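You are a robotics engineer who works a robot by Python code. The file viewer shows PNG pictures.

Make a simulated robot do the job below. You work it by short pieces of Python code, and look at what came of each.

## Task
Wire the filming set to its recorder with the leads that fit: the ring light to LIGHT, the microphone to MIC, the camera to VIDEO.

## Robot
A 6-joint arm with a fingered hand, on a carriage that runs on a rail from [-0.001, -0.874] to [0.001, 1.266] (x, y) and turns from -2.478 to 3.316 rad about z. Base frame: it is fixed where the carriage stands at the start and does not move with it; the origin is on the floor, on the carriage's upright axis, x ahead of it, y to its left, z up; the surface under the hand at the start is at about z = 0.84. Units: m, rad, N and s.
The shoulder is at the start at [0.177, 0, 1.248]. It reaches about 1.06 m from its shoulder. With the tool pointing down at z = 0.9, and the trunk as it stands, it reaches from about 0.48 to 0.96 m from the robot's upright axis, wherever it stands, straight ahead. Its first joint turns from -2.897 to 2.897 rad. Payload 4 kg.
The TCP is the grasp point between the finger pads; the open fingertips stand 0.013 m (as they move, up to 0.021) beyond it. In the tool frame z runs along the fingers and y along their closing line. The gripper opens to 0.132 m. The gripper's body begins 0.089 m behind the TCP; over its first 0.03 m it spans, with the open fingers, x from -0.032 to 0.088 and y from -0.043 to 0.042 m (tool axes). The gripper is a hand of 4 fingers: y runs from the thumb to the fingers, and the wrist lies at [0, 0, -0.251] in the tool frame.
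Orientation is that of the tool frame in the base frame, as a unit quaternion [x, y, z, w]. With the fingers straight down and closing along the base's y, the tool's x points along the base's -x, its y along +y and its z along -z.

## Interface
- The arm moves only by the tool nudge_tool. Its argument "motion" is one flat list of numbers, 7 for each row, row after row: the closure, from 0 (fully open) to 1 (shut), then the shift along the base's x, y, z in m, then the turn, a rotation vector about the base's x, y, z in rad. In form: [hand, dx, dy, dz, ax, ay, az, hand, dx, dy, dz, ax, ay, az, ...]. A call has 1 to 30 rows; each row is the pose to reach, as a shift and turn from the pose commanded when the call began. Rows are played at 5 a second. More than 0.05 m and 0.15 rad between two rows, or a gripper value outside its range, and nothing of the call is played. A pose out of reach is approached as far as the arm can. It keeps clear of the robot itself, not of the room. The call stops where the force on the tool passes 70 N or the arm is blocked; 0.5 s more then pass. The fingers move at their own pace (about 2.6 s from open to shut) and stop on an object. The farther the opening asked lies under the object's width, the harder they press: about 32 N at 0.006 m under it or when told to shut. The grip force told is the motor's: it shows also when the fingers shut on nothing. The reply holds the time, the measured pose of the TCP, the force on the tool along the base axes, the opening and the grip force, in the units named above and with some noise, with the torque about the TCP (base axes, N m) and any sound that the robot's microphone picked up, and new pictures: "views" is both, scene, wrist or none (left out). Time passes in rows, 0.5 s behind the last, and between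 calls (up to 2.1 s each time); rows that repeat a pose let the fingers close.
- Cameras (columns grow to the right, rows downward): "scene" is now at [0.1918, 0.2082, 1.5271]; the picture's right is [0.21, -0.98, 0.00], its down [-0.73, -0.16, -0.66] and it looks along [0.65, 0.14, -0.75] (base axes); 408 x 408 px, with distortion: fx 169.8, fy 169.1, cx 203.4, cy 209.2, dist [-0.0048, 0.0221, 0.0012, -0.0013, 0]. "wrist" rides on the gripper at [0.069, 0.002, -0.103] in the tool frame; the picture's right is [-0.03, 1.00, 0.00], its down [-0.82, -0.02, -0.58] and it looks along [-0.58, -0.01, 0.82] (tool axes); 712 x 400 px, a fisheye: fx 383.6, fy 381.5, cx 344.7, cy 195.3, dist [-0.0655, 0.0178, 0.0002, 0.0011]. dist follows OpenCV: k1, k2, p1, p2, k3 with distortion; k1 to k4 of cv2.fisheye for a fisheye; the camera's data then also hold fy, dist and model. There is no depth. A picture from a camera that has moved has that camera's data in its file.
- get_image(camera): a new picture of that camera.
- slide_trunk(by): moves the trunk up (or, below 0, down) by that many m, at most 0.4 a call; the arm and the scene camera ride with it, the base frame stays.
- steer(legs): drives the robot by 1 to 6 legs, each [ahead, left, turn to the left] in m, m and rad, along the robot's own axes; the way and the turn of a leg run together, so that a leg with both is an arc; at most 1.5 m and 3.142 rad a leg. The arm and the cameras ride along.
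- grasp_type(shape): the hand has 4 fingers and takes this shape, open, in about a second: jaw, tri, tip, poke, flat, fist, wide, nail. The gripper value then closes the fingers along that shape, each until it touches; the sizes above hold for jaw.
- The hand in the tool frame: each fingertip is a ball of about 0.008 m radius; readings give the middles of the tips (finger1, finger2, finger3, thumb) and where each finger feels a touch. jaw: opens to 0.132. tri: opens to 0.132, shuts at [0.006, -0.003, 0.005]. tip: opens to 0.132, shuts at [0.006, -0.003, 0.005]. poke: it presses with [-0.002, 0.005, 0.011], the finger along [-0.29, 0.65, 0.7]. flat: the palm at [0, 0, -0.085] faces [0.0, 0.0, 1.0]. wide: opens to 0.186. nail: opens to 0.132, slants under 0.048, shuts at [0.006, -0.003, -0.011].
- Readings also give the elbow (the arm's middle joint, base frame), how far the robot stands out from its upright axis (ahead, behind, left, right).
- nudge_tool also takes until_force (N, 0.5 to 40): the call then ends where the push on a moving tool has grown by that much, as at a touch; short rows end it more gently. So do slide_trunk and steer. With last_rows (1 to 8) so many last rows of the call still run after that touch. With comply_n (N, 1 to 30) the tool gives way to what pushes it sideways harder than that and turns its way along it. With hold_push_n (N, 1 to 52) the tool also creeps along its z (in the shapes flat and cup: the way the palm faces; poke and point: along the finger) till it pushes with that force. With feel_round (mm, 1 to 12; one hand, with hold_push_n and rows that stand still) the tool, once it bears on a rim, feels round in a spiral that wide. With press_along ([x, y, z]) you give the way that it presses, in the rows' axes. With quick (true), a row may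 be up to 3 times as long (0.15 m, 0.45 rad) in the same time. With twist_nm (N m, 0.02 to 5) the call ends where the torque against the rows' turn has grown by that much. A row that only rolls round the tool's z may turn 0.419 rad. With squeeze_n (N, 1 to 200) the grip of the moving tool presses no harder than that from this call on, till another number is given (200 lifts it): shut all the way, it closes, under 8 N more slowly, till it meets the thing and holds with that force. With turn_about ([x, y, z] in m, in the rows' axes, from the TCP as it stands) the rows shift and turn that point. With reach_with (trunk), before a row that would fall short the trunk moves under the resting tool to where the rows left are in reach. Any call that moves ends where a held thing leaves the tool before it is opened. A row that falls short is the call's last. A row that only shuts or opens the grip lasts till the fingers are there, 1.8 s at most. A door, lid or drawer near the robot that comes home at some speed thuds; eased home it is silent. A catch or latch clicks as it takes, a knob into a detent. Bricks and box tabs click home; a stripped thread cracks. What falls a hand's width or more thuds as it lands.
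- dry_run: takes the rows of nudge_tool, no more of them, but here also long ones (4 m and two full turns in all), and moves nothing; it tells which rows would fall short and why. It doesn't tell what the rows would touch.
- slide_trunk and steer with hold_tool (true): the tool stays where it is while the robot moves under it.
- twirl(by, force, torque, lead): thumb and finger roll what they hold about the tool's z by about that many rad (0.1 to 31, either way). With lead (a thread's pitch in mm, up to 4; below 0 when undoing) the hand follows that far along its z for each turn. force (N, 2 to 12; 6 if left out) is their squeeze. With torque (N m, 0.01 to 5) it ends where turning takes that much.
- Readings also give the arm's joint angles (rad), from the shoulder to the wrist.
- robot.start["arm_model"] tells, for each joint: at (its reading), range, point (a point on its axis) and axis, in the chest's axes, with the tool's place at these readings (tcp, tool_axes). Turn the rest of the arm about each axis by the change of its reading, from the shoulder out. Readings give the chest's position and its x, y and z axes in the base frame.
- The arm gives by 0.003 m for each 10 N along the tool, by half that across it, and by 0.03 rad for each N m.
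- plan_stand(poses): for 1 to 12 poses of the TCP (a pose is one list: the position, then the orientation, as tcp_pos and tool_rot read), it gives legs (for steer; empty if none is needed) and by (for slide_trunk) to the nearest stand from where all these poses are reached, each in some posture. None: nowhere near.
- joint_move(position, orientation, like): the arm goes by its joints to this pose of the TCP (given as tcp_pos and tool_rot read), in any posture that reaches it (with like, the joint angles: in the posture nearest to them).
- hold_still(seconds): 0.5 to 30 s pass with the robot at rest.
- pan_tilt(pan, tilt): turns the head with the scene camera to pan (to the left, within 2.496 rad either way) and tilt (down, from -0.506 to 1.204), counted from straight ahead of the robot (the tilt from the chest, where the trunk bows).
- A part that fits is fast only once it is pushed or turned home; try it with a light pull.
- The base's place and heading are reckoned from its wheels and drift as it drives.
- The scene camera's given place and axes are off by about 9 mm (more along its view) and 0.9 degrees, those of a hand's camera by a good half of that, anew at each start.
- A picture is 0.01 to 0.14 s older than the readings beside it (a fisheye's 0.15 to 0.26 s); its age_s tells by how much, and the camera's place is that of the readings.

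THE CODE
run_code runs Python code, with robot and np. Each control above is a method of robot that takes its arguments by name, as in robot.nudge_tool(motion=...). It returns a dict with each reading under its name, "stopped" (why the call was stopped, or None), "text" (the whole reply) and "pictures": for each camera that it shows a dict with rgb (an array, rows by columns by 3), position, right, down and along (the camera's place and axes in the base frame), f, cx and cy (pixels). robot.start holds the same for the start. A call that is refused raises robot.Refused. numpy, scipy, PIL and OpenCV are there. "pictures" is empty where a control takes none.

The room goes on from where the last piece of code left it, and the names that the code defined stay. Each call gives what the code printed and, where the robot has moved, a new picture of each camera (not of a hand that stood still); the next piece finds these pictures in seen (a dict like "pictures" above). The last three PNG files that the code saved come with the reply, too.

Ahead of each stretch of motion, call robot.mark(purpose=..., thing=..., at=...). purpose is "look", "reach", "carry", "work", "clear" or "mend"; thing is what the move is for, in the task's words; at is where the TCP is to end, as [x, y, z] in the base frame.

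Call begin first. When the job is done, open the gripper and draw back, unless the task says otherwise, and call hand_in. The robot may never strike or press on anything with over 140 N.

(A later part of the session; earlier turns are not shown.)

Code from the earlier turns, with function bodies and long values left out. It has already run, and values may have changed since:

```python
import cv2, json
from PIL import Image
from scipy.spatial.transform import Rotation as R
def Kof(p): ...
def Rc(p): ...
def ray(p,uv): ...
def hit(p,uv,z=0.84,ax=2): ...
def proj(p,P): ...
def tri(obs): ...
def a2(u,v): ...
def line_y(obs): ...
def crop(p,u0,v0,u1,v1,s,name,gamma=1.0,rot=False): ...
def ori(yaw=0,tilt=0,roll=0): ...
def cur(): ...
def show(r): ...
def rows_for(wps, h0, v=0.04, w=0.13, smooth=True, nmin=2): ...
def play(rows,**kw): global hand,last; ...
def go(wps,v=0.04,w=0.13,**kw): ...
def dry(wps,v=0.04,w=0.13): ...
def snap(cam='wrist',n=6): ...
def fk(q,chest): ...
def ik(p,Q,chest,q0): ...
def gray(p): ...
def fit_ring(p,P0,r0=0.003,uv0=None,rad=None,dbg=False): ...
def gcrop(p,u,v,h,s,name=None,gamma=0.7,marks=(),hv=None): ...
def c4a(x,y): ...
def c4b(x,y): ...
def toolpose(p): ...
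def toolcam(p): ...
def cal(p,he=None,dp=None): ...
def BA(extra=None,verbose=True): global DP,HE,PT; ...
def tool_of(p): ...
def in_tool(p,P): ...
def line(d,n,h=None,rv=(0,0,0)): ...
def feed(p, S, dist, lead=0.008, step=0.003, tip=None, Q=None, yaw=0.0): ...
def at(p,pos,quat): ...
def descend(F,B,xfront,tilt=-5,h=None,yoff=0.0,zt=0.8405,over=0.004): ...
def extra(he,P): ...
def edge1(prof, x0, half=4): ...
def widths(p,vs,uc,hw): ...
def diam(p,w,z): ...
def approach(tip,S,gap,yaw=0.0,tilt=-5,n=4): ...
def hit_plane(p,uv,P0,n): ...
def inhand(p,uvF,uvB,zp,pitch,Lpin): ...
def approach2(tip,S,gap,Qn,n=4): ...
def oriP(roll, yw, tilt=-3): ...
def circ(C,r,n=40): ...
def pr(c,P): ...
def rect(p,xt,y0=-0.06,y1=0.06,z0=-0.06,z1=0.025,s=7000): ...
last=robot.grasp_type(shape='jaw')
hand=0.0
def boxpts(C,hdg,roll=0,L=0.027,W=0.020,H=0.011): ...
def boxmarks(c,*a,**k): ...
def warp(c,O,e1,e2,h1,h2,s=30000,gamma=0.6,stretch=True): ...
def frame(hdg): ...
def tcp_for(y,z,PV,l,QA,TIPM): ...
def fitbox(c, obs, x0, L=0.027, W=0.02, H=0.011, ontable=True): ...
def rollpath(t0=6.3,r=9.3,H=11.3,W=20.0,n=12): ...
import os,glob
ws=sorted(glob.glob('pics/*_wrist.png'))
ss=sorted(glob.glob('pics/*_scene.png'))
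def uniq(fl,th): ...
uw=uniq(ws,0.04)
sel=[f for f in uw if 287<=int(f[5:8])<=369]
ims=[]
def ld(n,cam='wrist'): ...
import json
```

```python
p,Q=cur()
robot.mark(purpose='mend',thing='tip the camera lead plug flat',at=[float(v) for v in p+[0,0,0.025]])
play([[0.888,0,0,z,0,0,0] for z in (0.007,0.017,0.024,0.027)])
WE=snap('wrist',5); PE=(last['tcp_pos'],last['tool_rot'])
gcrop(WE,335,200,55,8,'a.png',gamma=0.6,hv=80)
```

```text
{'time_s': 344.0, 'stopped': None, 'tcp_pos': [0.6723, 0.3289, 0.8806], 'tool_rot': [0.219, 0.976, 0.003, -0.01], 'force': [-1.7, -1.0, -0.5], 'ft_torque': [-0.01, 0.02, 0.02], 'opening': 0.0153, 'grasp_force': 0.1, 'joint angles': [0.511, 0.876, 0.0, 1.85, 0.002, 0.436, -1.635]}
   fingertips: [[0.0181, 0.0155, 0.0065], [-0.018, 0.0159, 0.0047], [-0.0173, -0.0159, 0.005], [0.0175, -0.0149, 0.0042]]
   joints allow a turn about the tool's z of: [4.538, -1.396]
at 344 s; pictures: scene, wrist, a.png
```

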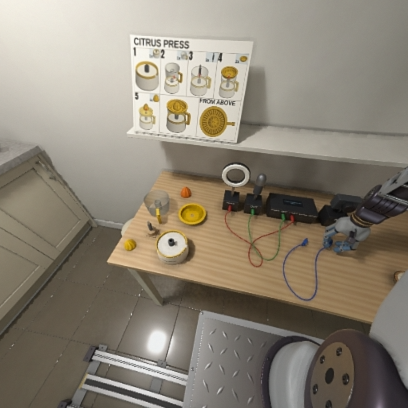

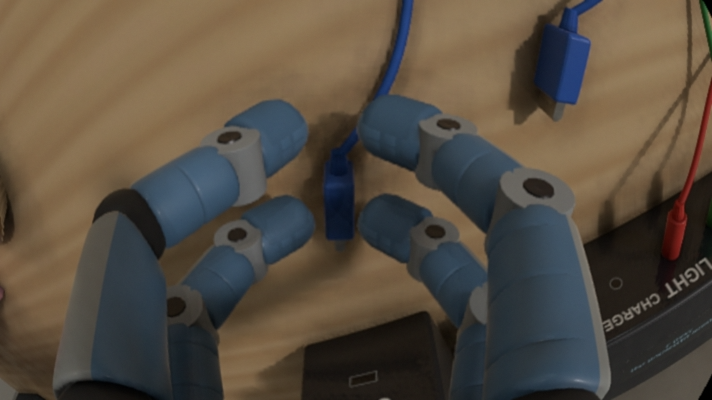

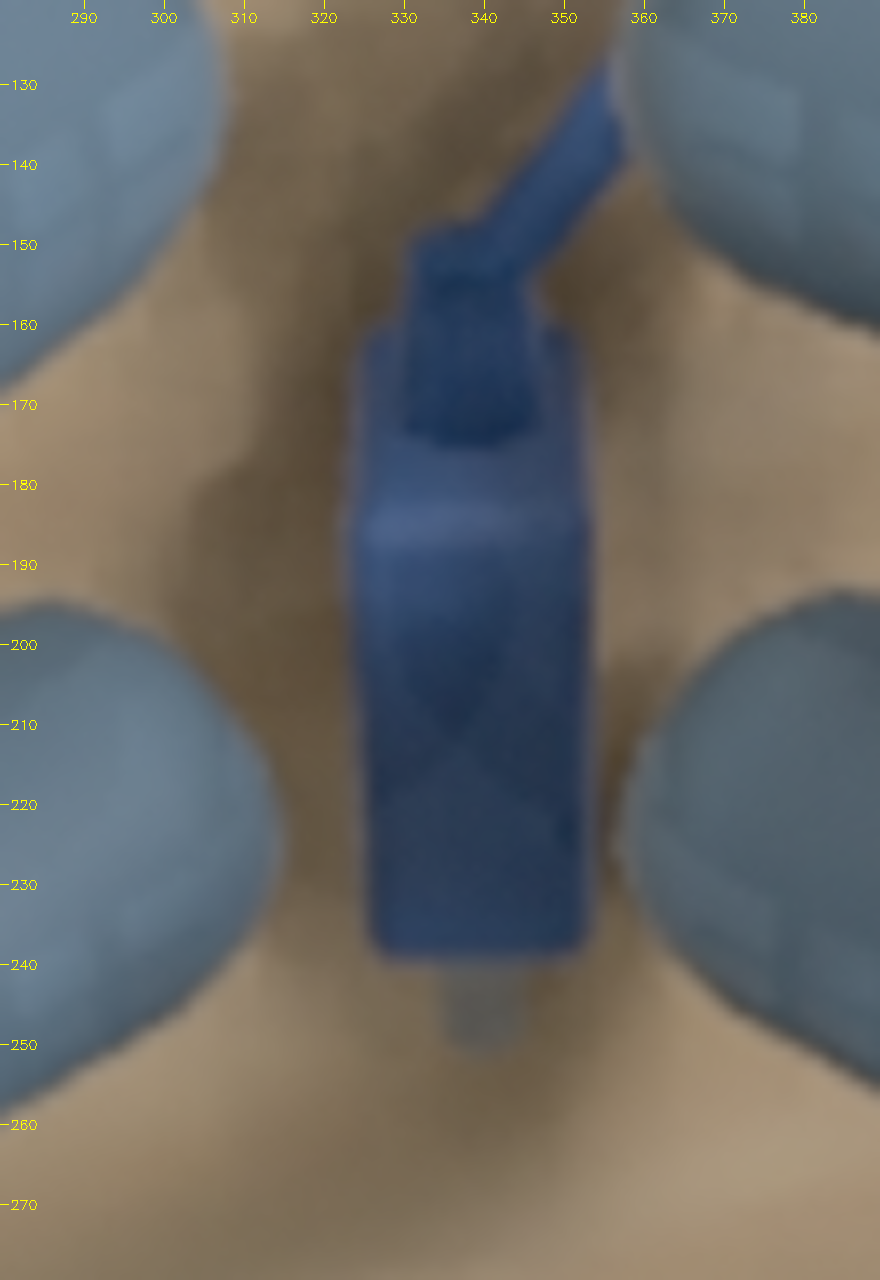

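```python
c=cal(at(WE,*PE))
obs=[((-1,-1,-1),(322.6,185)),((-1,-1,1),(353.3,184.8)),((1,-1,-1),(325.5,239.3)),((1,-1,1),(353.5,239.3)),((-1,1,1),(352.3,160)),((-1,1,-1),(324.8,160.3))]
x,C=fitbox(c,obs,[0.70,0.32,-25,-90],L=0.0266,H=0.0115)
p,Q=cur(); print(Q.inv().apply(C-p))
u,l=frame(x[2]); PV=np.array([x[0],x[1],0.8415])-0.0063*u-0.0056*l
TIPM=np.array([-0.018,-0.0088,0.0048]); t0=p+Q.apply(TIPM)-PV; print('tip now',t0@u,t0@l,t0[2])
path=[(2,34),(5.3,33.5),(5.3,32),(5.3,30.7),(5.3,29.5),(5.3,28.3),(5.3,27),(5.3,25.8)]
rows=[[0.985,*(tcp_for(y,z,PV,l,Q,TIPM)-p),0,0,0] for y,z in path]; print(np.round(rows,4)[[0,-1]])
robot.mark(purpose='work',thing='tip the camera lead plug flat',at=[float(v) for v in p+np.array(rows[-3][1:4])])
play(rows,until_force=4)
WF=snap('wrist',4); PF=(last['tcp_pos'],last['tool_rot'])
c=cal(at(WF,*PF)); p,Q=cur(); t0=p+Q.apply(last['fingertips'][2])-PV; print('tip now',t0@u,t0@l,t0[2])
gcrop(WF,320,200,80,6,'a.png',gamma=0.6,hv=100,marks=boxmarks(c,C,x[2],90))
```

```text
[  0.6944   0.3188 -25.7331 -90.016 ] 0.4
[-0.0249  0.0003  0.0301]
tip now 1.2562307851195405e-05 -0.0035593289500881345 0.03391329541116439
[[ 0.985   0.0024  0.005   0.0001  0.      0.      0.    ]
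 [ 0.985   0.0038  0.008  -0.0081  0.      0.      0.    ]]
{'time_s': 346.4, 'stopped': "stopped in row 8: the force on the tool changed by as much as was asked; the commanded pose now lies on the row's line, as far along as the tool got", 'tcp_pos': [0.6744, 0.3378, 0.8749], 'tool_rot': [0.219, 0.976, 0.003, -0.009], 'force': [0.3, 1.1, 1.3], 'ft_torque': [-0.01, -0.01, -0.02], 'opening': 0.0, 'grasp_force': 32.1, 'joint angles': [0.494, 0.887, 0.0, 1.852, 0.003, 0.424, -1.62]}
   fingertips: [[0.0183, 0.0038, 0.0048], [-0.0179, 0.0048, 0.0051], [-0.0175, -0.0039, 0.0039], [0.0187, -0.005, 0.0044]]
   joints allow a turn about the tool's z of: [4.538, -1.396]
   stopped in row 8: the force on the tool changed by as much as was asked; the commanded pose now lies on the row's line, as far along as the tool got
tip now -0.002470280293343914 0.010266447731637068 0.029163013690416073
at 346 s; pictures: scene, wrist, a.png
```

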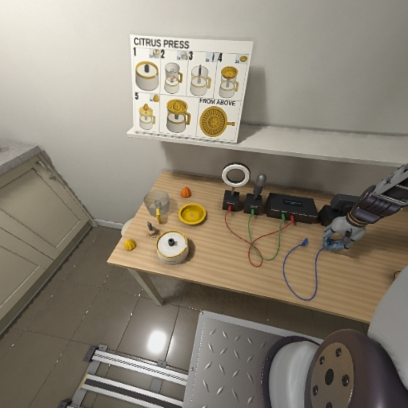

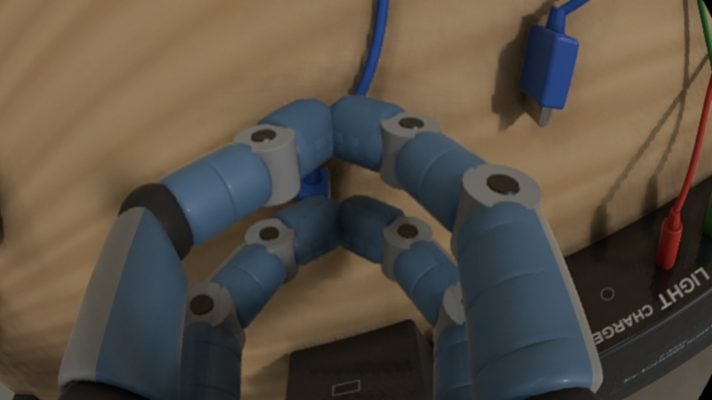

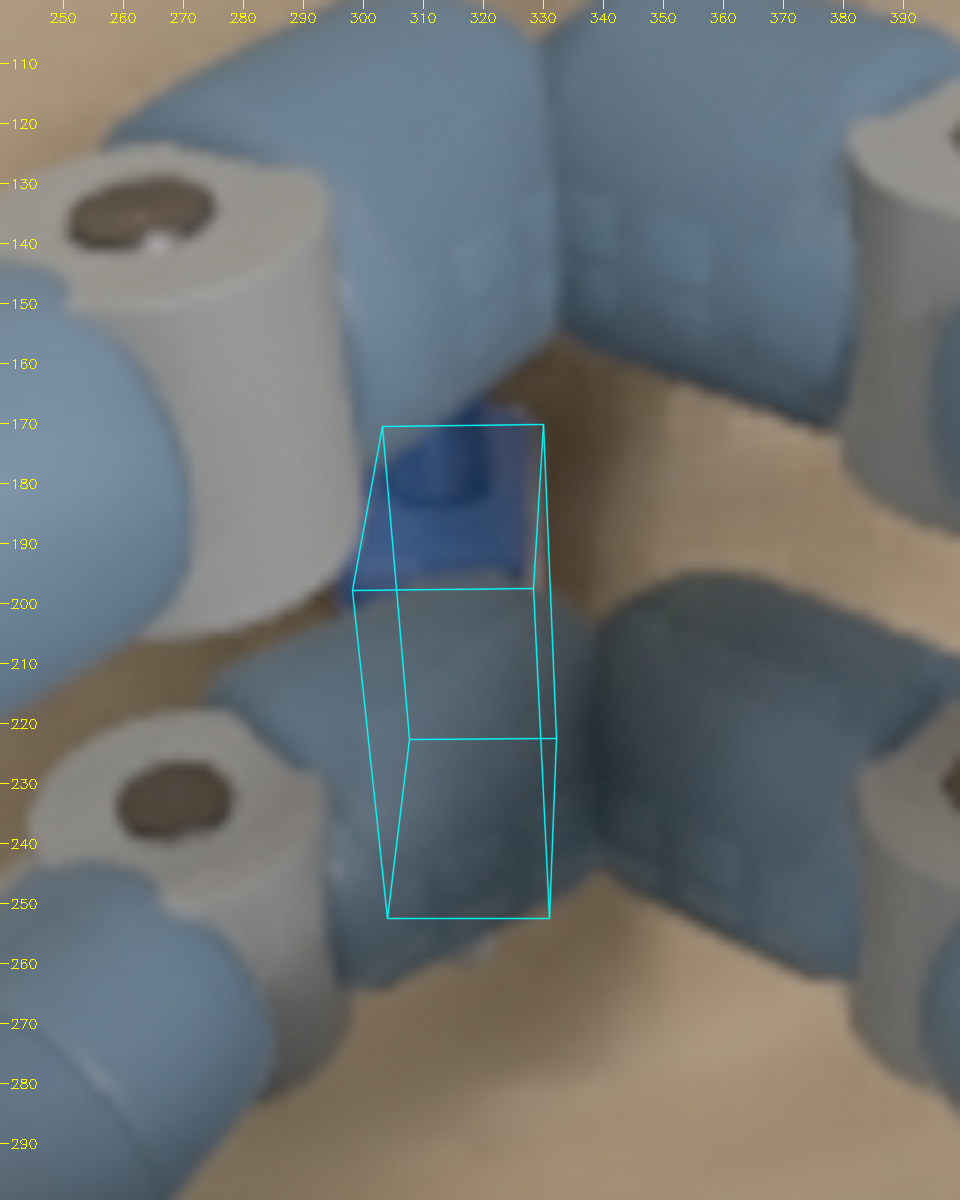

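```python
play([[0.96,0,0,0.002,0,0,0]]*2)
p,Q=cur(); t0=p+Q.apply(last['fingertips'][2])-PV; print('tip now',t0@u,t0@l,t0[2])
dy=np.clip(0.0050-(t0@l),-0.003,0.003); print('dy',dy)
play([[0.96,*(l*dy+[0,0,z]),0,0,0] for z in (0,-0.002,-0.003,-0.003,-0.003)],hold_push_n=8)
WF=snap('wrist',3); PF=(last['tcp_pos'],last['tool_rot']); p,Q=cur(); t0=p+Q.apply(last['fingertips'][2])-PV; print('tip now',t0@u,t0@l,t0[2])
rp=rollpath(t0=5.7)
play([[0.96,*(l*a+[0,0,b*0.7]),0,0,0] for a,b in rp[:4]],hold_push_n=8)
WG=snap('wrist',3); PG=(last['tcp_pos'],last['tool_rot']); p,Q=cur(); t0=p+Q.apply(last['fingertips'][2])-PV; print('tip now',t0@u,t0@l,t0[2], 'F lateral',np.array(last['force'])@l)
Image.fromarray(np.hstack([gcrop(WF,325,190,60,6,gamma=0.6,hv=90),gcrop(WG,325,190,60,6,gamma=0.6,hv=90)])).save('a.png')
```

```text
{'time_s': 347.3, 'stopped': None, 'tcp_pos': [0.6759, 0.3393, 0.8767], 'tool_rot': [0.219, 0.976, 0.003, -0.01], 'force': [0.5, 0.8, 0.7], 'ft_torque': [-0.02, 0.01, 0.03], 'opening': 0.0038, 'grasp_force': 0.1, 'joint angles': [0.494, 0.883, 0.0, 1.852, 0.003, 0.428, -1.62]}
   fingertips: [[0.0178, 0.0107, 0.0052], [-0.0189, 0.0102, 0.006], [-0.0175, -0.0091, 0.0051], [0.018, -0.0101, 0.0048]]
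   touch: [-, -, [-0.0231, -0.0079, 0.0136], -]
   joints allow a turn about the tool's z of: [4.538, -1.396]
tip now -0.0017637675363288805 0.007068872787709489 0.029723328529769777
dy -0.002068872787709489
{'time_s': 348.8, 'stopped': None, 'tcp_pos': [0.6729, 0.3357, 0.8741], 'tool_rot': [0.22, 0.975, 0.0, -0.005], 'force': [-1.2, 0.7, 10.8], 'ft_torque': [-0.13, -0.14, 0.01], 'opening': 0.0042, 'grasp_force': 0.0, 'joint angles': [0.497, 0.885, 0.0, 1.855, -0.002, 0.415, -1.618]}
   mean force: [-2.17, -0.47, 10.31]
   fingertips: [[0.0178, 0.0107, 0.0052], [-0.0174, 0.011, 0.0052], [-0.0176, -0.0082, 0.0049], [0.018, -0.0101, 0.0048]]
   touch: [-, -, [-0.0223, -0.0072, 0.0143], -]
   joints allow a turn about the tool's z of: [4.538, -1.396]
tip now -0.002767769372566788 0.0033637273543441967 0.027546539212251586
{'time_s': 350.0, 'stopped': None, 'tcp_pos': [0.668, 0.3261, 0.8715], 'tool_rot': [0.219, 0.976, 0.003, -0.009], 'force': [0.6, 0.8, 1.2], 'ft_torque': [0.0, -0.05, -0.02], 'opening': 0.005, 'grasp_force': 0.1, 'joint angles': [0.52, 0.89, 0.0, 1.85, 0.003, 0.421, -1.646]}
   fingertips: [[0.0178, 0.0107, 0.0052], [-0.0174, 0.011, 0.0052], [-0.018, -0.0138, 0.007], [0.018, -0.0101, 0.0048]]
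   touch: [-, [-0.0176, 0.0065, 0.011], -, -]
   joints allow a turn about the tool's z of: [4.538, -1.396]
tip now -0.0026385557069441936 -0.012942338352255498 0.02263519952989479 F lateral 0.9811689429793614
at 350 s; pictures: scene, wrist, a.png
```

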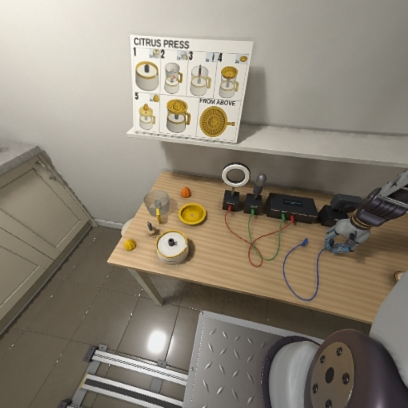

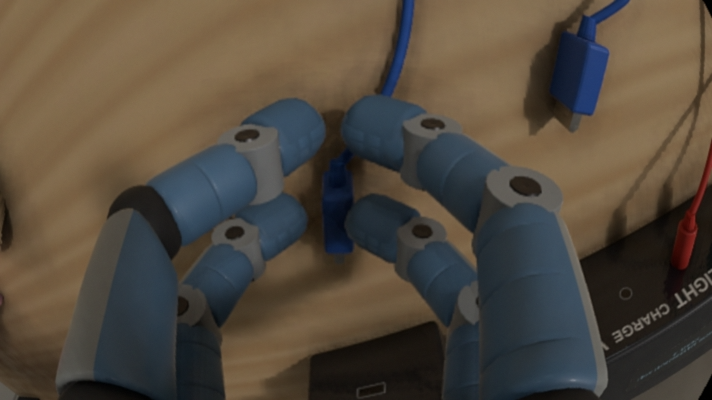

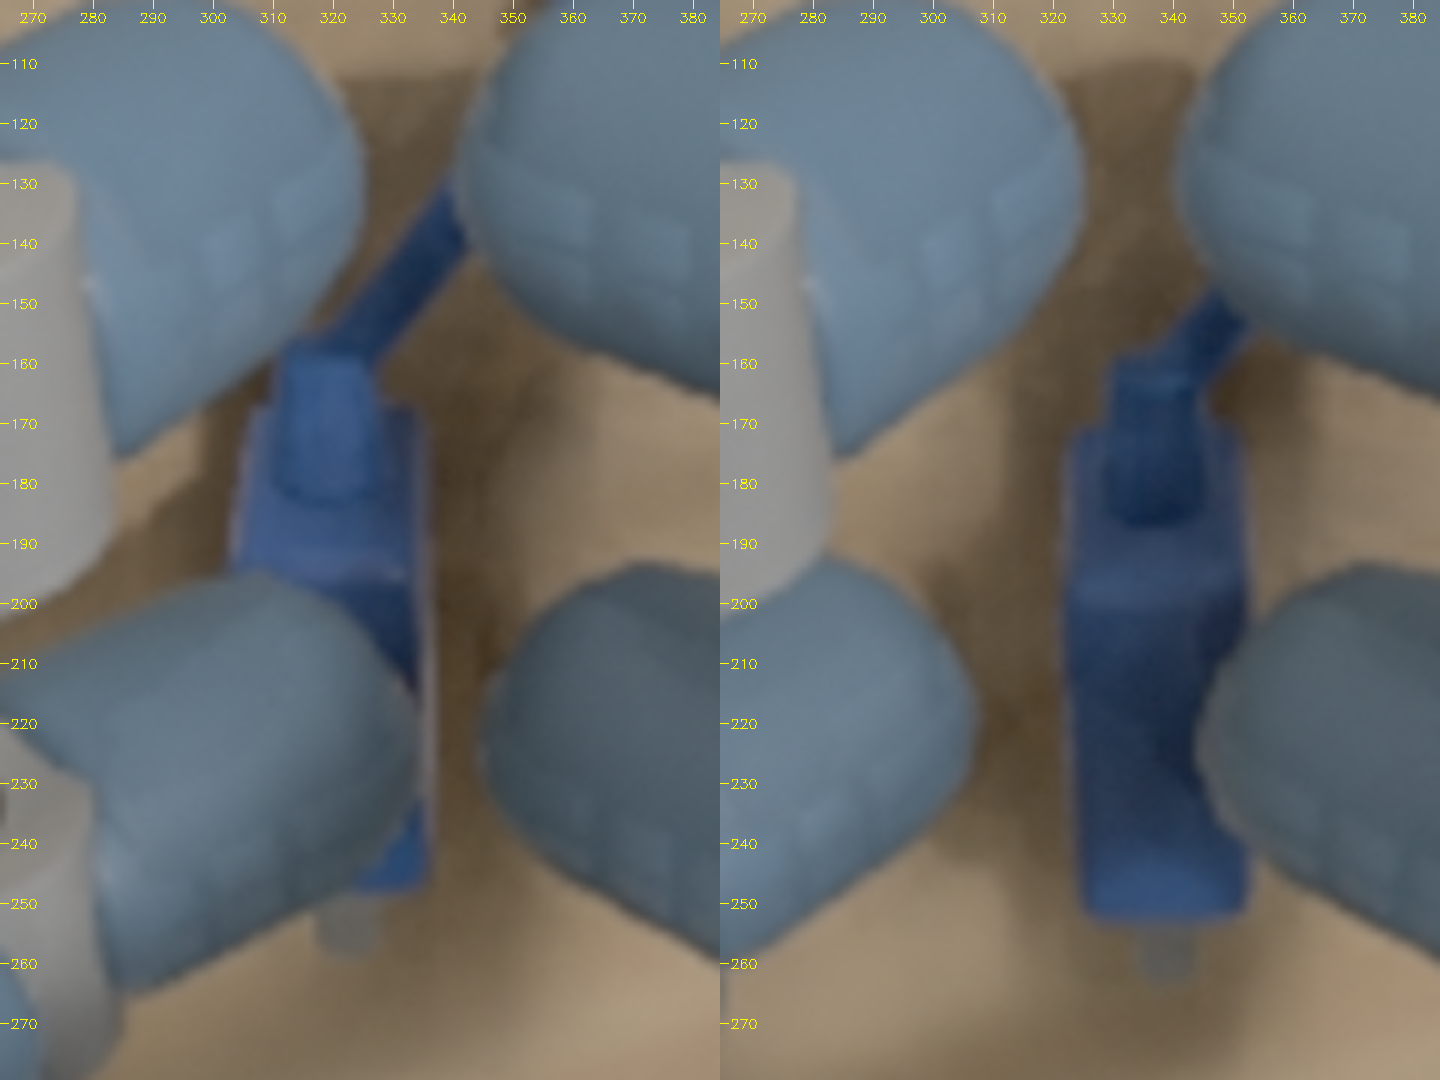

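```python
def cornerpath(a,b,n,H=11.3,W=20.0):
    th=np.radians(np.linspace(a,b,n+1)); P=np.c_[H*np.cos(th)-W*np.sin(th),H*np.sin(th)+W*np.cos(th)]; return (P-P[0])[1:]/1000
cp=cornerpath(0,24,5); print(cp)
play([[0.96,*(l*a+[0,0,b]),0,0,0] for a,b in cp],hold_push_n=2)
WG2=snap('wrist',3); PG2=(last['tcp_pos'],last['tool_rot']); p,Q=cur(); t0=p+Q.apply(last['fingertips'][1])-PV; print('tip now',t0@u,t0@l,t0[2], 'F lateral',np.array(last['force'])@l)
Image.fromarray(np.hstack([gcrop(WG,325,190,60,6,gamma=0.6,hv=90),gcrop(WG2,325,190,60,6,gamma=0.6,hv=90)])).save('a.png')
```

```text
[[-0.0017  0.0009]
 [-0.0035  0.0016]
 [-0.0053  0.0022]
 [-0.0072  0.0026]
 [-0.0091  0.0029]]
{'time_s': 351.5, 'stopped': None, 'tcp_pos': [0.6635, 0.3179, 0.8722], 'tool_rot': [0.219, 0.976, 0.003, -0.01], 'force': [-0.6, -0.1, 1.7], 'ft_torque': [0.0, -0.03, 0.03], 'opening': 0.005, 'grasp_force': 0.1, 'joint angles': [0.536, 0.892, 0.0, 1.847, 0.002, 0.424, -1.66]}
   fingertips: [[0.0178, 0.0107, 0.0052], [-0.0174, 0.011, 0.0052], [-0.0183, -0.0109, 0.0059], [0.018, -0.0101, 0.0048]]
   touch: [-, [-0.0168, 0.0067, 0.0111], -, -]
   joints allow a turn about the tool's z of: [4.538, -1.222]
tip now -0.003898460581707273 0.002506113708979857 0.02515508081779161 F lateral -0.350590701235526
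at 352 s; pictures: scene, wrist, a.png
```

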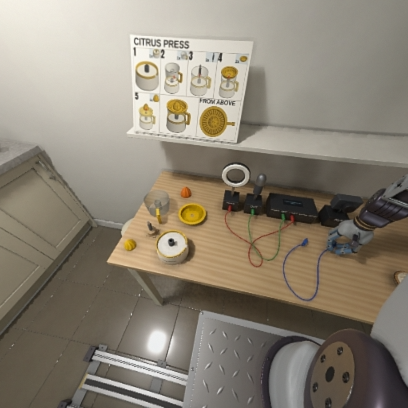

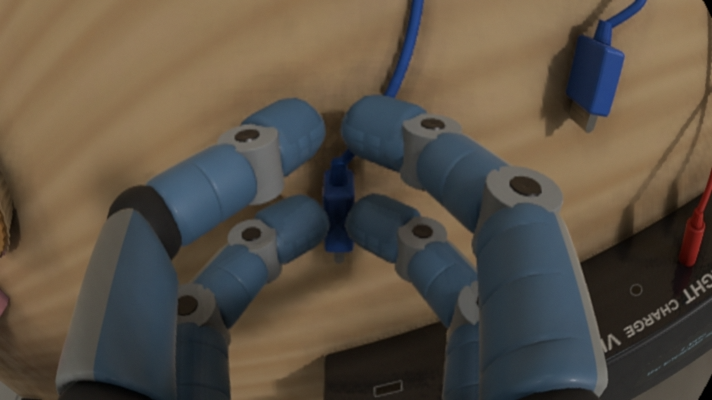

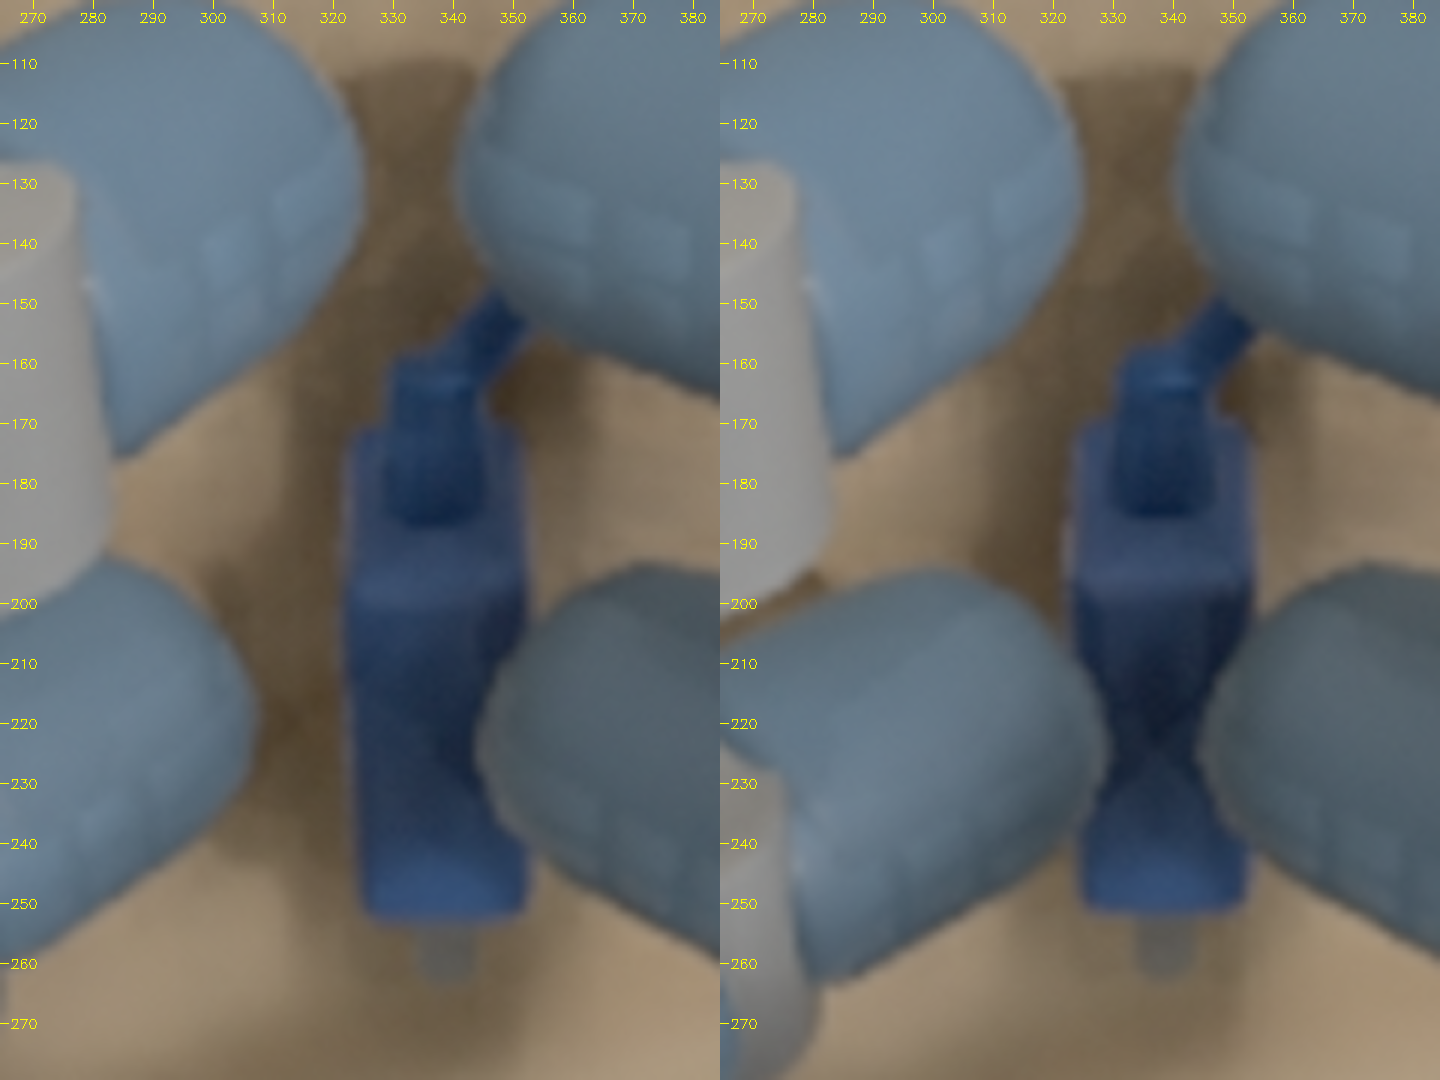

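```python
from scipy.optimize import fsolve
def R2(a): return np.array([[np.cos(a),-np.sin(a)],[np.sin(a),np.cos(a)]])
def sdist(P,th,H=11.3,W=20.0):
    q=R2(-th)@P-np.array([H/2,W/2]); d=np.abs(q)-[H/2,W/2]
    return np.linalg.norm(np.maximum(d,0))+min(max(d),0)
def vpose(th,ph,D,x0,r=9.0):
    e=np.array([np.cos(ph),np.sin(ph)])*D/2
    return fsolve(lambda M:[sdist(M+e,th)-r,sdist(M-e,th)-r],x0)
M=np.array([5.65,25.2])
for th,ph in [(0,0),(10,11),(20,21.5),(30,32),(38,40),(42,30),(46,20),(52,10),(58,3),(65,0),(72,0),(80,0),(86,0),(90,0)]:
    M=vpose(np.radians(th),np.radians(ph),26,M-[2,0]); e=np.array([np.cos(np.radians(ph)),np.sin(np.radians(ph))])*13
    print(th,ph,M.round(1),'+y',(M+e).round(1),'rad',np.linalg.norm(M+e).round(1),'-y',(M-e).round(1))
p,Q=cur(); Mt=np.array([-0.018,0,0.0055])
Qr=R.from_rotvec(u*np.radians(40))*Q
dry([(p+Q.apply(Mt)-0.017*l-Qr.apply(Mt),Qr,hand)],w=0.08)
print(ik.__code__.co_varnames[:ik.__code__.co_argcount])
```

```text
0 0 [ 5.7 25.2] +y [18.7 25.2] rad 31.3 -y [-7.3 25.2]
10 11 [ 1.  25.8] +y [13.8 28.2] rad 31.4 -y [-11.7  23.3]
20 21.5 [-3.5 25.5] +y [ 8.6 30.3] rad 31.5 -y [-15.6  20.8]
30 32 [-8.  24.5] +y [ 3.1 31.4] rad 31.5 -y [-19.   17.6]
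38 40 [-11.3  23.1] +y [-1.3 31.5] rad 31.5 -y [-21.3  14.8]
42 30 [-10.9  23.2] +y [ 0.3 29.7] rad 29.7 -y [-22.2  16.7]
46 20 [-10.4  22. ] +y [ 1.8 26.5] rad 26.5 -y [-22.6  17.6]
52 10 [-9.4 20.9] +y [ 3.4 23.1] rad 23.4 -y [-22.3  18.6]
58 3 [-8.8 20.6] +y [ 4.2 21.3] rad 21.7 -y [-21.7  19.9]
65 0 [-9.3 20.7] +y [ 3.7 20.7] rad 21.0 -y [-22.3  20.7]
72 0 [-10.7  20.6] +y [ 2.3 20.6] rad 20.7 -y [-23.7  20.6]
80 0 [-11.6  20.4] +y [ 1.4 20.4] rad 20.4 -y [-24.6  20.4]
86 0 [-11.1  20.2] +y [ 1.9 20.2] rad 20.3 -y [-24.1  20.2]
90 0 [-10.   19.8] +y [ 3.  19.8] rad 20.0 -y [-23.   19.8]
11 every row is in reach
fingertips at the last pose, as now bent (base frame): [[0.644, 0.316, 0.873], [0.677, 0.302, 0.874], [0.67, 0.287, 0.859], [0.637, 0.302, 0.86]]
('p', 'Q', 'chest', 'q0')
at 352 s; pictures: scene, wrist
```

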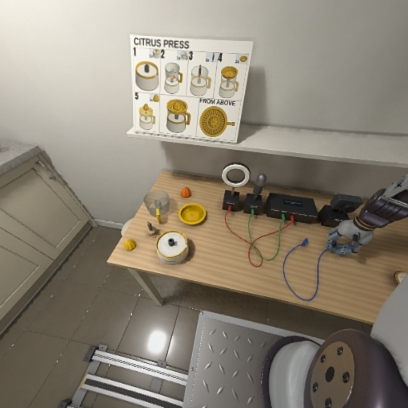

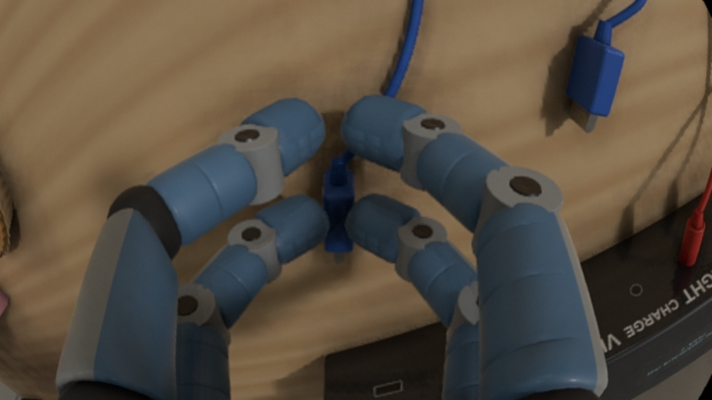

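```python
play([[0.922,0,0,z,0,0,0] for z in (-0.001,-0.002,-0.002,-0.002)],hold_push_n=3,press_along=[0,0,-1])
WG3=snap('wrist',3); PG3=(last['tcp_pos'],last['tool_rot'])
gcrop(WG3,335,200,60,7,'a.png',gamma=0.6,hv=80)
```

```text
{'time_s': 352.6, 'stopped': None, 'tcp_pos': [0.6638, 0.3167, 0.8671], 'tool_rot': [0.219, 0.976, 0.003, -0.01], 'force': [0.3, 1.3, 1.5], 'ft_torque': [0.01, -0.03, 0.01], 'opening': 0.0098, 'grasp_force': 0.0, 'joint angles': [0.536, 0.901, 0.0, 1.845, 0.002, 0.417, -1.66]}
   mean force: [-0.22, -0.01, 0.28]
   fingertips: [[0.0176, 0.0129, 0.0047], [-0.0186, 0.0144, 0.0044], [-0.018, -0.0128, 0.0051], [0.0179, -0.0132, 0.0048]]
   touch: [-, [-0.0182, 0.0074, 0.0063], -, -]
   joints allow a turn about the tool's z of: [4.538, -1.222]
at 353 s; pictures: scene, wrist, a.png
```

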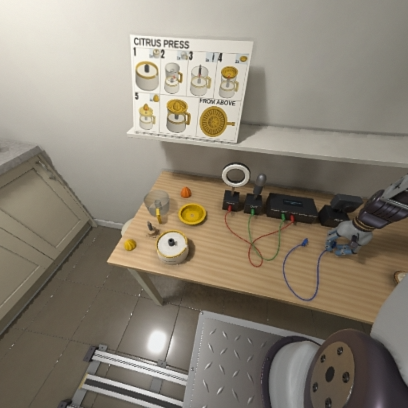

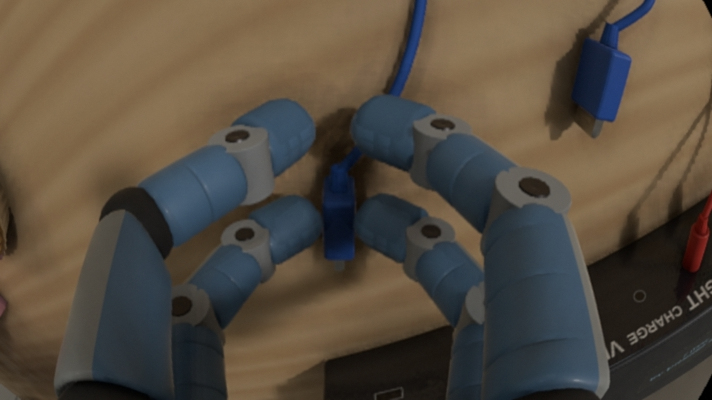

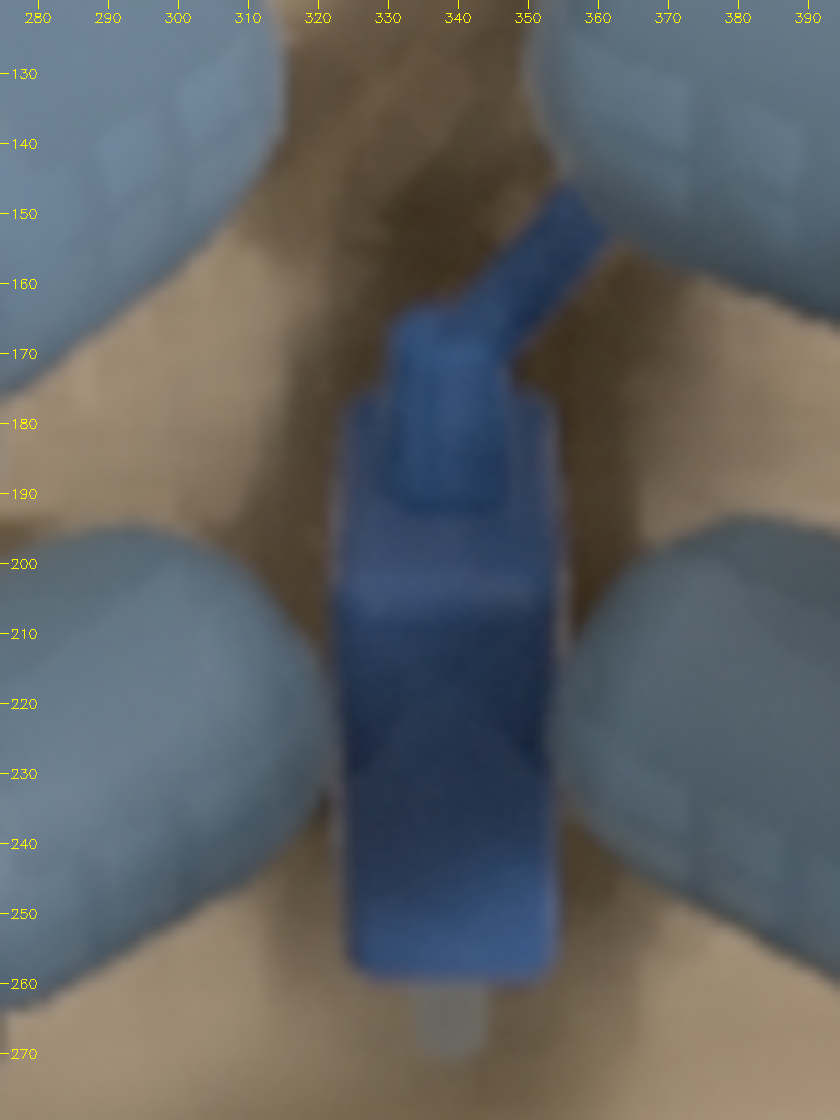

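```python
play([[0.922,0,0,-0.003,0,0,0],[0.96,0,0,-0.003,0,0,0],[0.96,0,0,-0.003,0,0,0]],squeeze_n=6)
p,Q=cur(); ft=np.array(last['fingertips']); Mt=(ft[1]+ft[2])/2; Mw=p+Q.apply(Mt); t_p=Mw[2]-0.8415; print('Mt',Mt,'t',t_p)
hd0=-25.3; u,l=frame(hd0); Q0=Q
ZT=0.8415
def handpose(PC,hdg,phi,pt2d,toolpt):
    # PC: table point under the pinch (pivot + 5.65 mm to the left); pt2d in mm from the pivot
    u,l=frame(hdg); Qn=R.from_rotvec(u*np.radians(phi))*R.from_euler('z',hdg-hd0,degrees=True)*Q0
    return PC+l*(pt2d[0]-5.65)/1000+[0,0,pt2d[1]/1000]-Qn.apply(toolpt),Qn
PCn=np.array([Mw[0],Mw[1],ZT]); rows=[]
for f in (1-np.cos(np.linspace(0,np.pi,11)[1:]))/2:
    th=38*f; G,Qn=handpose(PCn,hd0-12*f,th,R2(np.radians(th))@[5.65,t_p*1000]+[0,0.8*min(1,4*f)],Mt)
    rows.append([0.96,*(G-p),*(Qn*Q.inv()).as_rotvec()])
print(np.round(rows,4)[[0,4,-1]])
if last['grasp_force']>2 and 0.014<t_p<0.0205:
    robot.mark(purpose='work',thing='tip the camera lead plug flat',at=[float(v) for v in G])
    play(rows)
WH=snap('wrist',3); PH=(last['tcp_pos'],last['tool_rot'])
gcrop(WH,335,200,80,5,'a.png',gamma=0.6,hv=100)
```

```text
{'time_s': 353.6, 'stopped': None, 'tcp_pos': [0.6645, 0.3171, 0.864], 'tool_rot': [0.219, 0.976, 0.003, -0.01], 'force': [0.9, 0.2, -0.1], 'ft_torque': [0.0, -0.04, 0.03], 'opening': 0.009, 'grasp_force': 6.2, 'joint angles': [0.538, 0.908, 0.0, 1.841, 0.0, 0.414, -1.662]}
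   mean force: [-0.21, -0.58, 0.03]
   fingertips: [[0.0179, 0.0059, 0.0023], [-0.018, 0.0126, 0.0051], [-0.0183, -0.0108, 0.0046], [0.0181, -0.0082, 0.0029]]
   touch: [-, [-0.0179, 0.0068, 0.0051], [-0.019, -0.0047, 0.0049], -]
   joints allow a turn about the tool's z of: [4.538, -1.222]
Mt [-0.0181  0.0009  0.0049] t 0.017274491178698503
[[ 0.96   -0.0001 -0.0002  0.0002  0.0147 -0.007  -0.0051]
 [ 0.96   -0.0031 -0.0048  0.0011  0.2921 -0.1573 -0.1038]
 [ 0.96   -0.0072 -0.0085 -0.0011  0.5677 -0.3452 -0.2017]]
{'time_s': 356.0, 'stopped': None, 'tcp_pos': [0.6579, 0.3085, 0.8641], 'tool_rot': [0.299, 0.897, 0.311, 0.095], 'force': [-0.1, -0.8, 0.0], 'ft_torque': [0.0, 0.0, 0.03], 'opening': 0.0091, 'grasp_force': 5.9, 'joint angles': [0.845, 1.028, 0.0, 1.78, 1.0, 0.794, -2.651]}
   fingertips: [[0.0179, 0.0059, 0.0023], [-0.018, 0.0126, 0.0051], [-0.0183, -0.0108, 0.0046], [0.0181, -0.0082, 0.0029]]
   touch: [-, [-0.0176, 0.0068, 0.0048], [-0.0183, -0.005, 0.0052], -]
   joints allow a turn about the tool's z of: [5.585, -0.349]
at 356 s; pictures: scene, wrist, a.png
```

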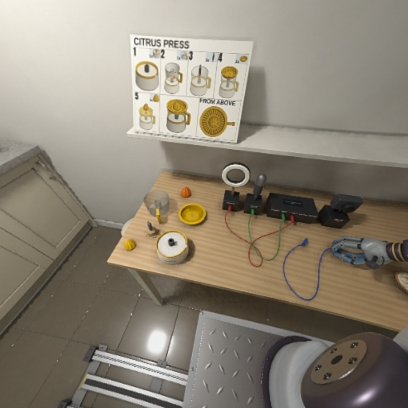

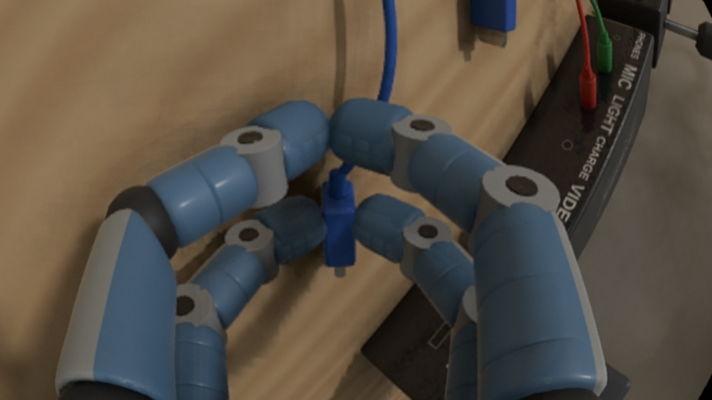

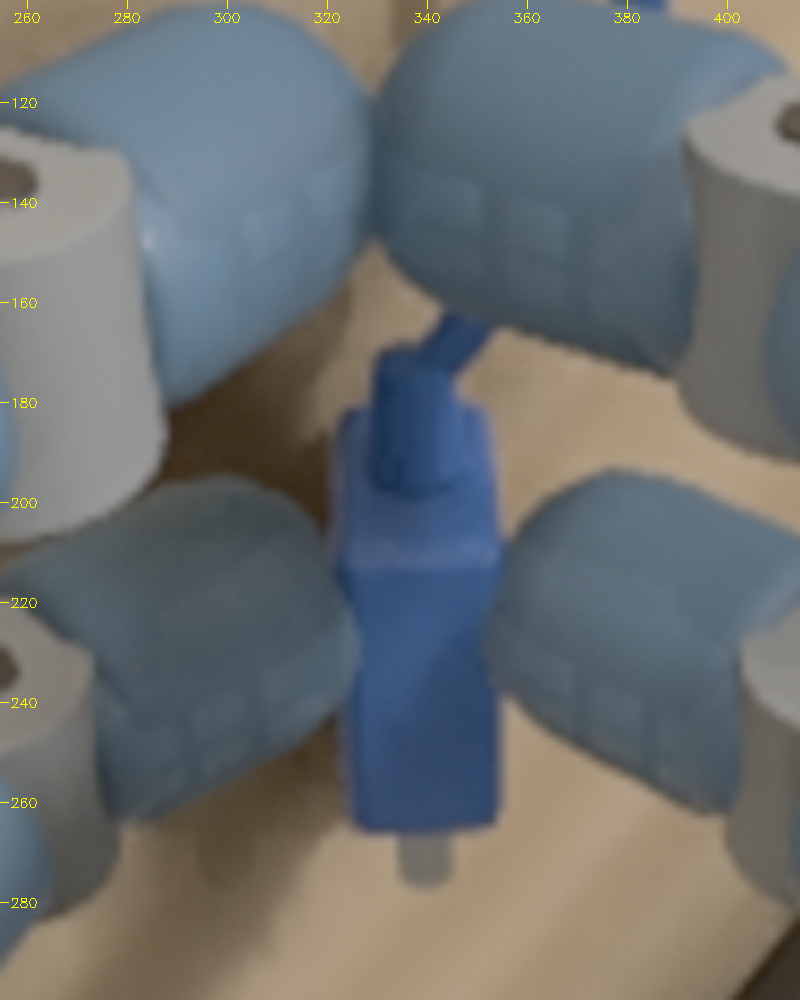

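```python
Tc=cal(toolcam(WH)); a_=hit(Tc,(338,210.7),0.0022); b_=hit(Tc,(340,265.5),0.0022); print('rear',a_,'front',b_)
p,Q=cur(); hd=hd0-12; u,l=frame(hd); Mw=p+Q.apply(Mt); o2=R2(np.radians(38))@[5.65,17.3]/1000
PVw=Mw-l*o2[0]-[0,0,o2[1]]; print('pivot',PVw); PCn=np.array([PVw[0],PVw[1],ZT])+0.00565*l
def pcentre(th,ph,t):
    b=np.radians(90-(th-ph)); r=9.5-2.3*np.sin(b)**2
    return R2(np.radians(th))@[11.3+r,t]
rows=[[0.96,0,0,-(PVw[2]-ZT)+0.0003,0,0,0]]
TP=np.array([-0.018,0.0148,0.005])
for th,ph,t in [(38,35,17.5),(39,31,17.5),(41,26,17.5),(43.5,20,17.3),(47,14,17),(51,9,16.5),(55,4.5,15.7),(59,1.5,14.8),(62,0,14)]:
    G,Qn=handpose(PCn,hd,ph,pcentre(th,ph,t),TP); rows.append([0.895,*(G-p),*(Qn*Q.inv()).as_rotvec()]); print(th,ph,pcentre(th,ph,t).round(1),(G-p).round(4))
play(rows)
WI=snap('wrist',3); PI=(last['tcp_pos'],last['tool_rot']); p,Q=cur(); t0=p+Q.apply(last['fingertips'][1])-(PCn-0.00565*l); print('tip now',t0@u,t0@l,t0[2])
gcrop(WI,335,200,80,6,'a.png',gamma=0.6,hv=100)
```

```text
rear [-0.0097  0.0007  0.0022] front [-0.0356  0.0007  0.0022]
pivot [0.6784 0.3056 0.8434]
38 35 [ 3.8 25.2] [-0.0006 -0.0011 -0.0015]
39 31 [ 3.4 25.3] [-0.001  -0.0016 -0.0004]
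41 26 [ 2.6 25.4] [-0.0017 -0.0024  0.0012]
43.5 20 [ 1.8 25.5] [-0.0022 -0.0032  0.0029]
47 14 [ 0.6 25.6] [-0.0028 -0.004   0.0046]
51 9 [-0.5 25.6] [-0.0034 -0.0048  0.0059]
55 4.5 [-1.5 25.3] [-0.0038 -0.0053  0.0069]
59 1.5 [-2.3 24.9] [-0.0042 -0.0058  0.0072]
62 0 [-2.8 24.5] [-0.0044 -0.0061  0.0072]
{'time_s': 358.5, 'stopped': None, 'tcp_pos': [0.653, 0.3021, 0.8708], 'tool_rot': [0.32, 0.947, 0.004, -0.01], 'force': [0.0, 0.3, 0.8], 'ft_torque': [0.03, -0.03, -0.04], 'opening': 0.0138, 'grasp_force': 0.1, 'joint angles': [0.574, 0.894, 0.0, 1.85, 0.009, 0.421, -1.496]}
   fingertips: [[0.0181, 0.0153, 0.0051], [-0.0176, 0.0143, 0.0062], [-0.0182, -0.0155, 0.0047], [0.0189, -0.015, 0.0042]]
   joints allow a turn about the tool's z of: [4.538, -1.396]
tip now -0.0005944811405274047 -0.0038887027019513225 0.02273961193805818
at 358 s; pictures: scene, wrist, a.png
```

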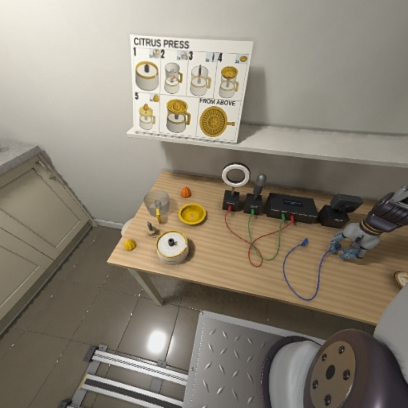

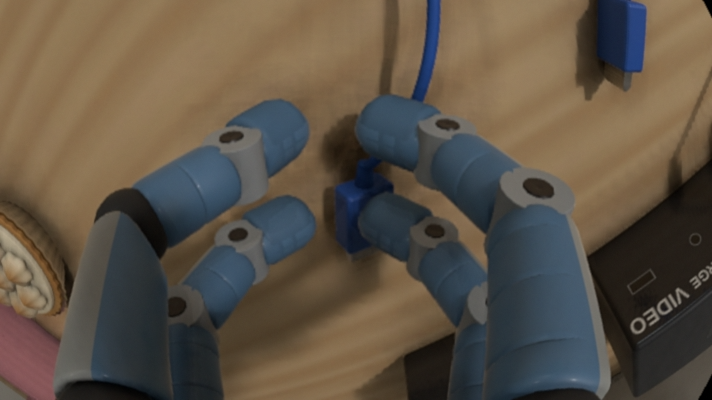

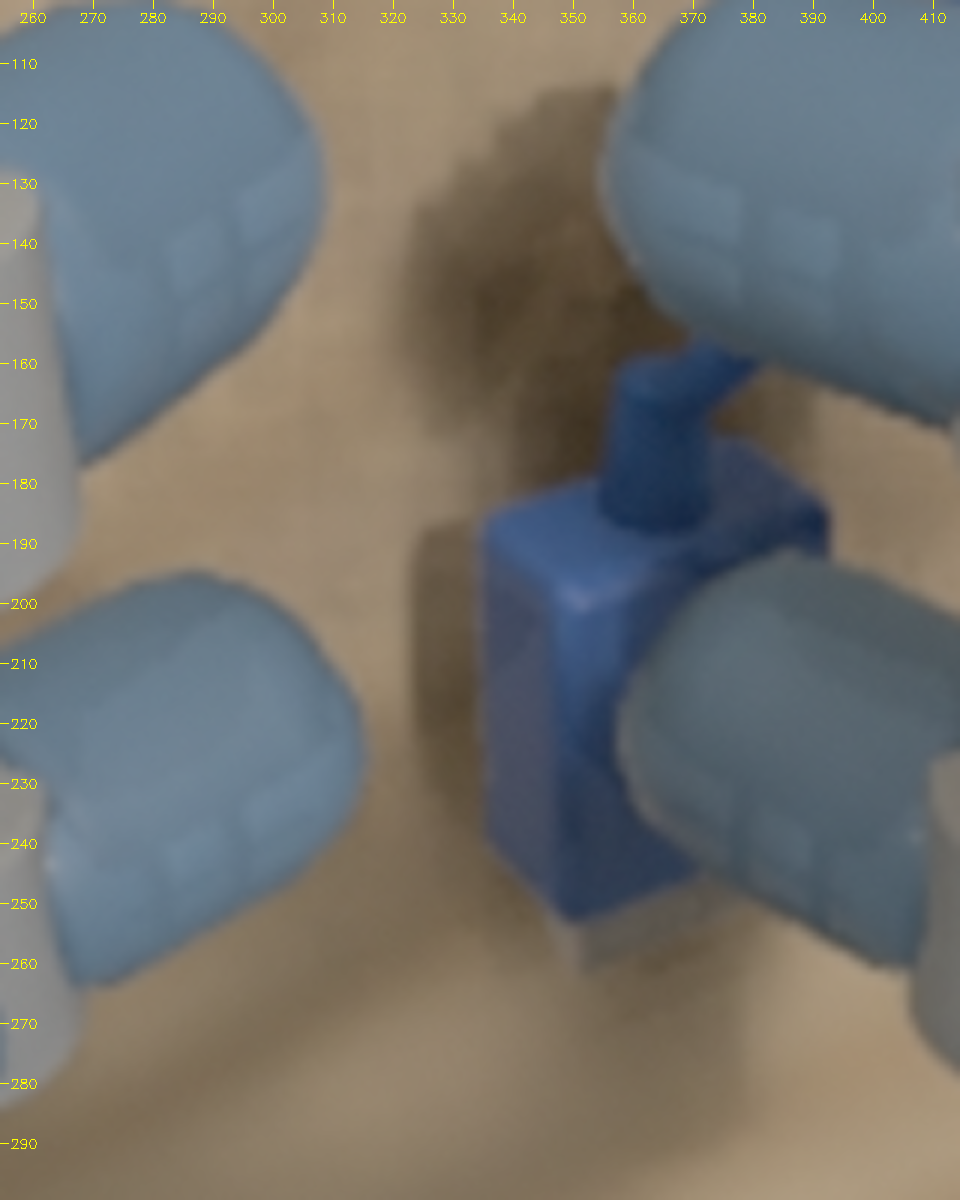

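```python
c=cal(at(WI,*PI))
obs=[((-1,-1,-1),(334.5,185.5)),((-1,-1,1),(351.5,199.8)),((-1,1,1),(394,186)),((1,-1,-1),(335.3,240.5)),((1,-1,1),(350,254)),((-1,1,-1),(376,171.5))]
x,C=fitbox(c,obs,[0.675,0.297,-38,-35],L=0.0266,H=0.0115)
x5,C5=fitbox(c,obs,[0.675,0.297,-38,-35,0.85],L=0.0266,H=0.0115,ontable=False)
p,Q=cur(); V=boxpts(C,x[2],x[3],L=0.0266,H=0.0115); print((Q.inv().apply(V-p)*1000).round(1))
gcrop(WI,350,205,60,8,'a.png',gamma=0.6,hv=70,marks=boxmarks(c,C,x[2],x[3],L=0.0266,H=0.0115))
```

```text
[  0.6785   0.2953 -38.9394 -32.7302] 2.0
[  0.6804   0.2939 -39.0908 -33.1529   0.8468] 1.3
[[-11.2  -1.1  19.7]
 [-11.1   5.1  10.1]
 [-11.9  15.7  30.6]
 [-11.8  21.9  20.9]
 [-37.7  -1.9  19.2]
 [-37.7   4.4   9.5]
 [-38.4  15.   30. ]
 [-38.4  21.2  20.3]]
at 358 s; pictures: a.png
```

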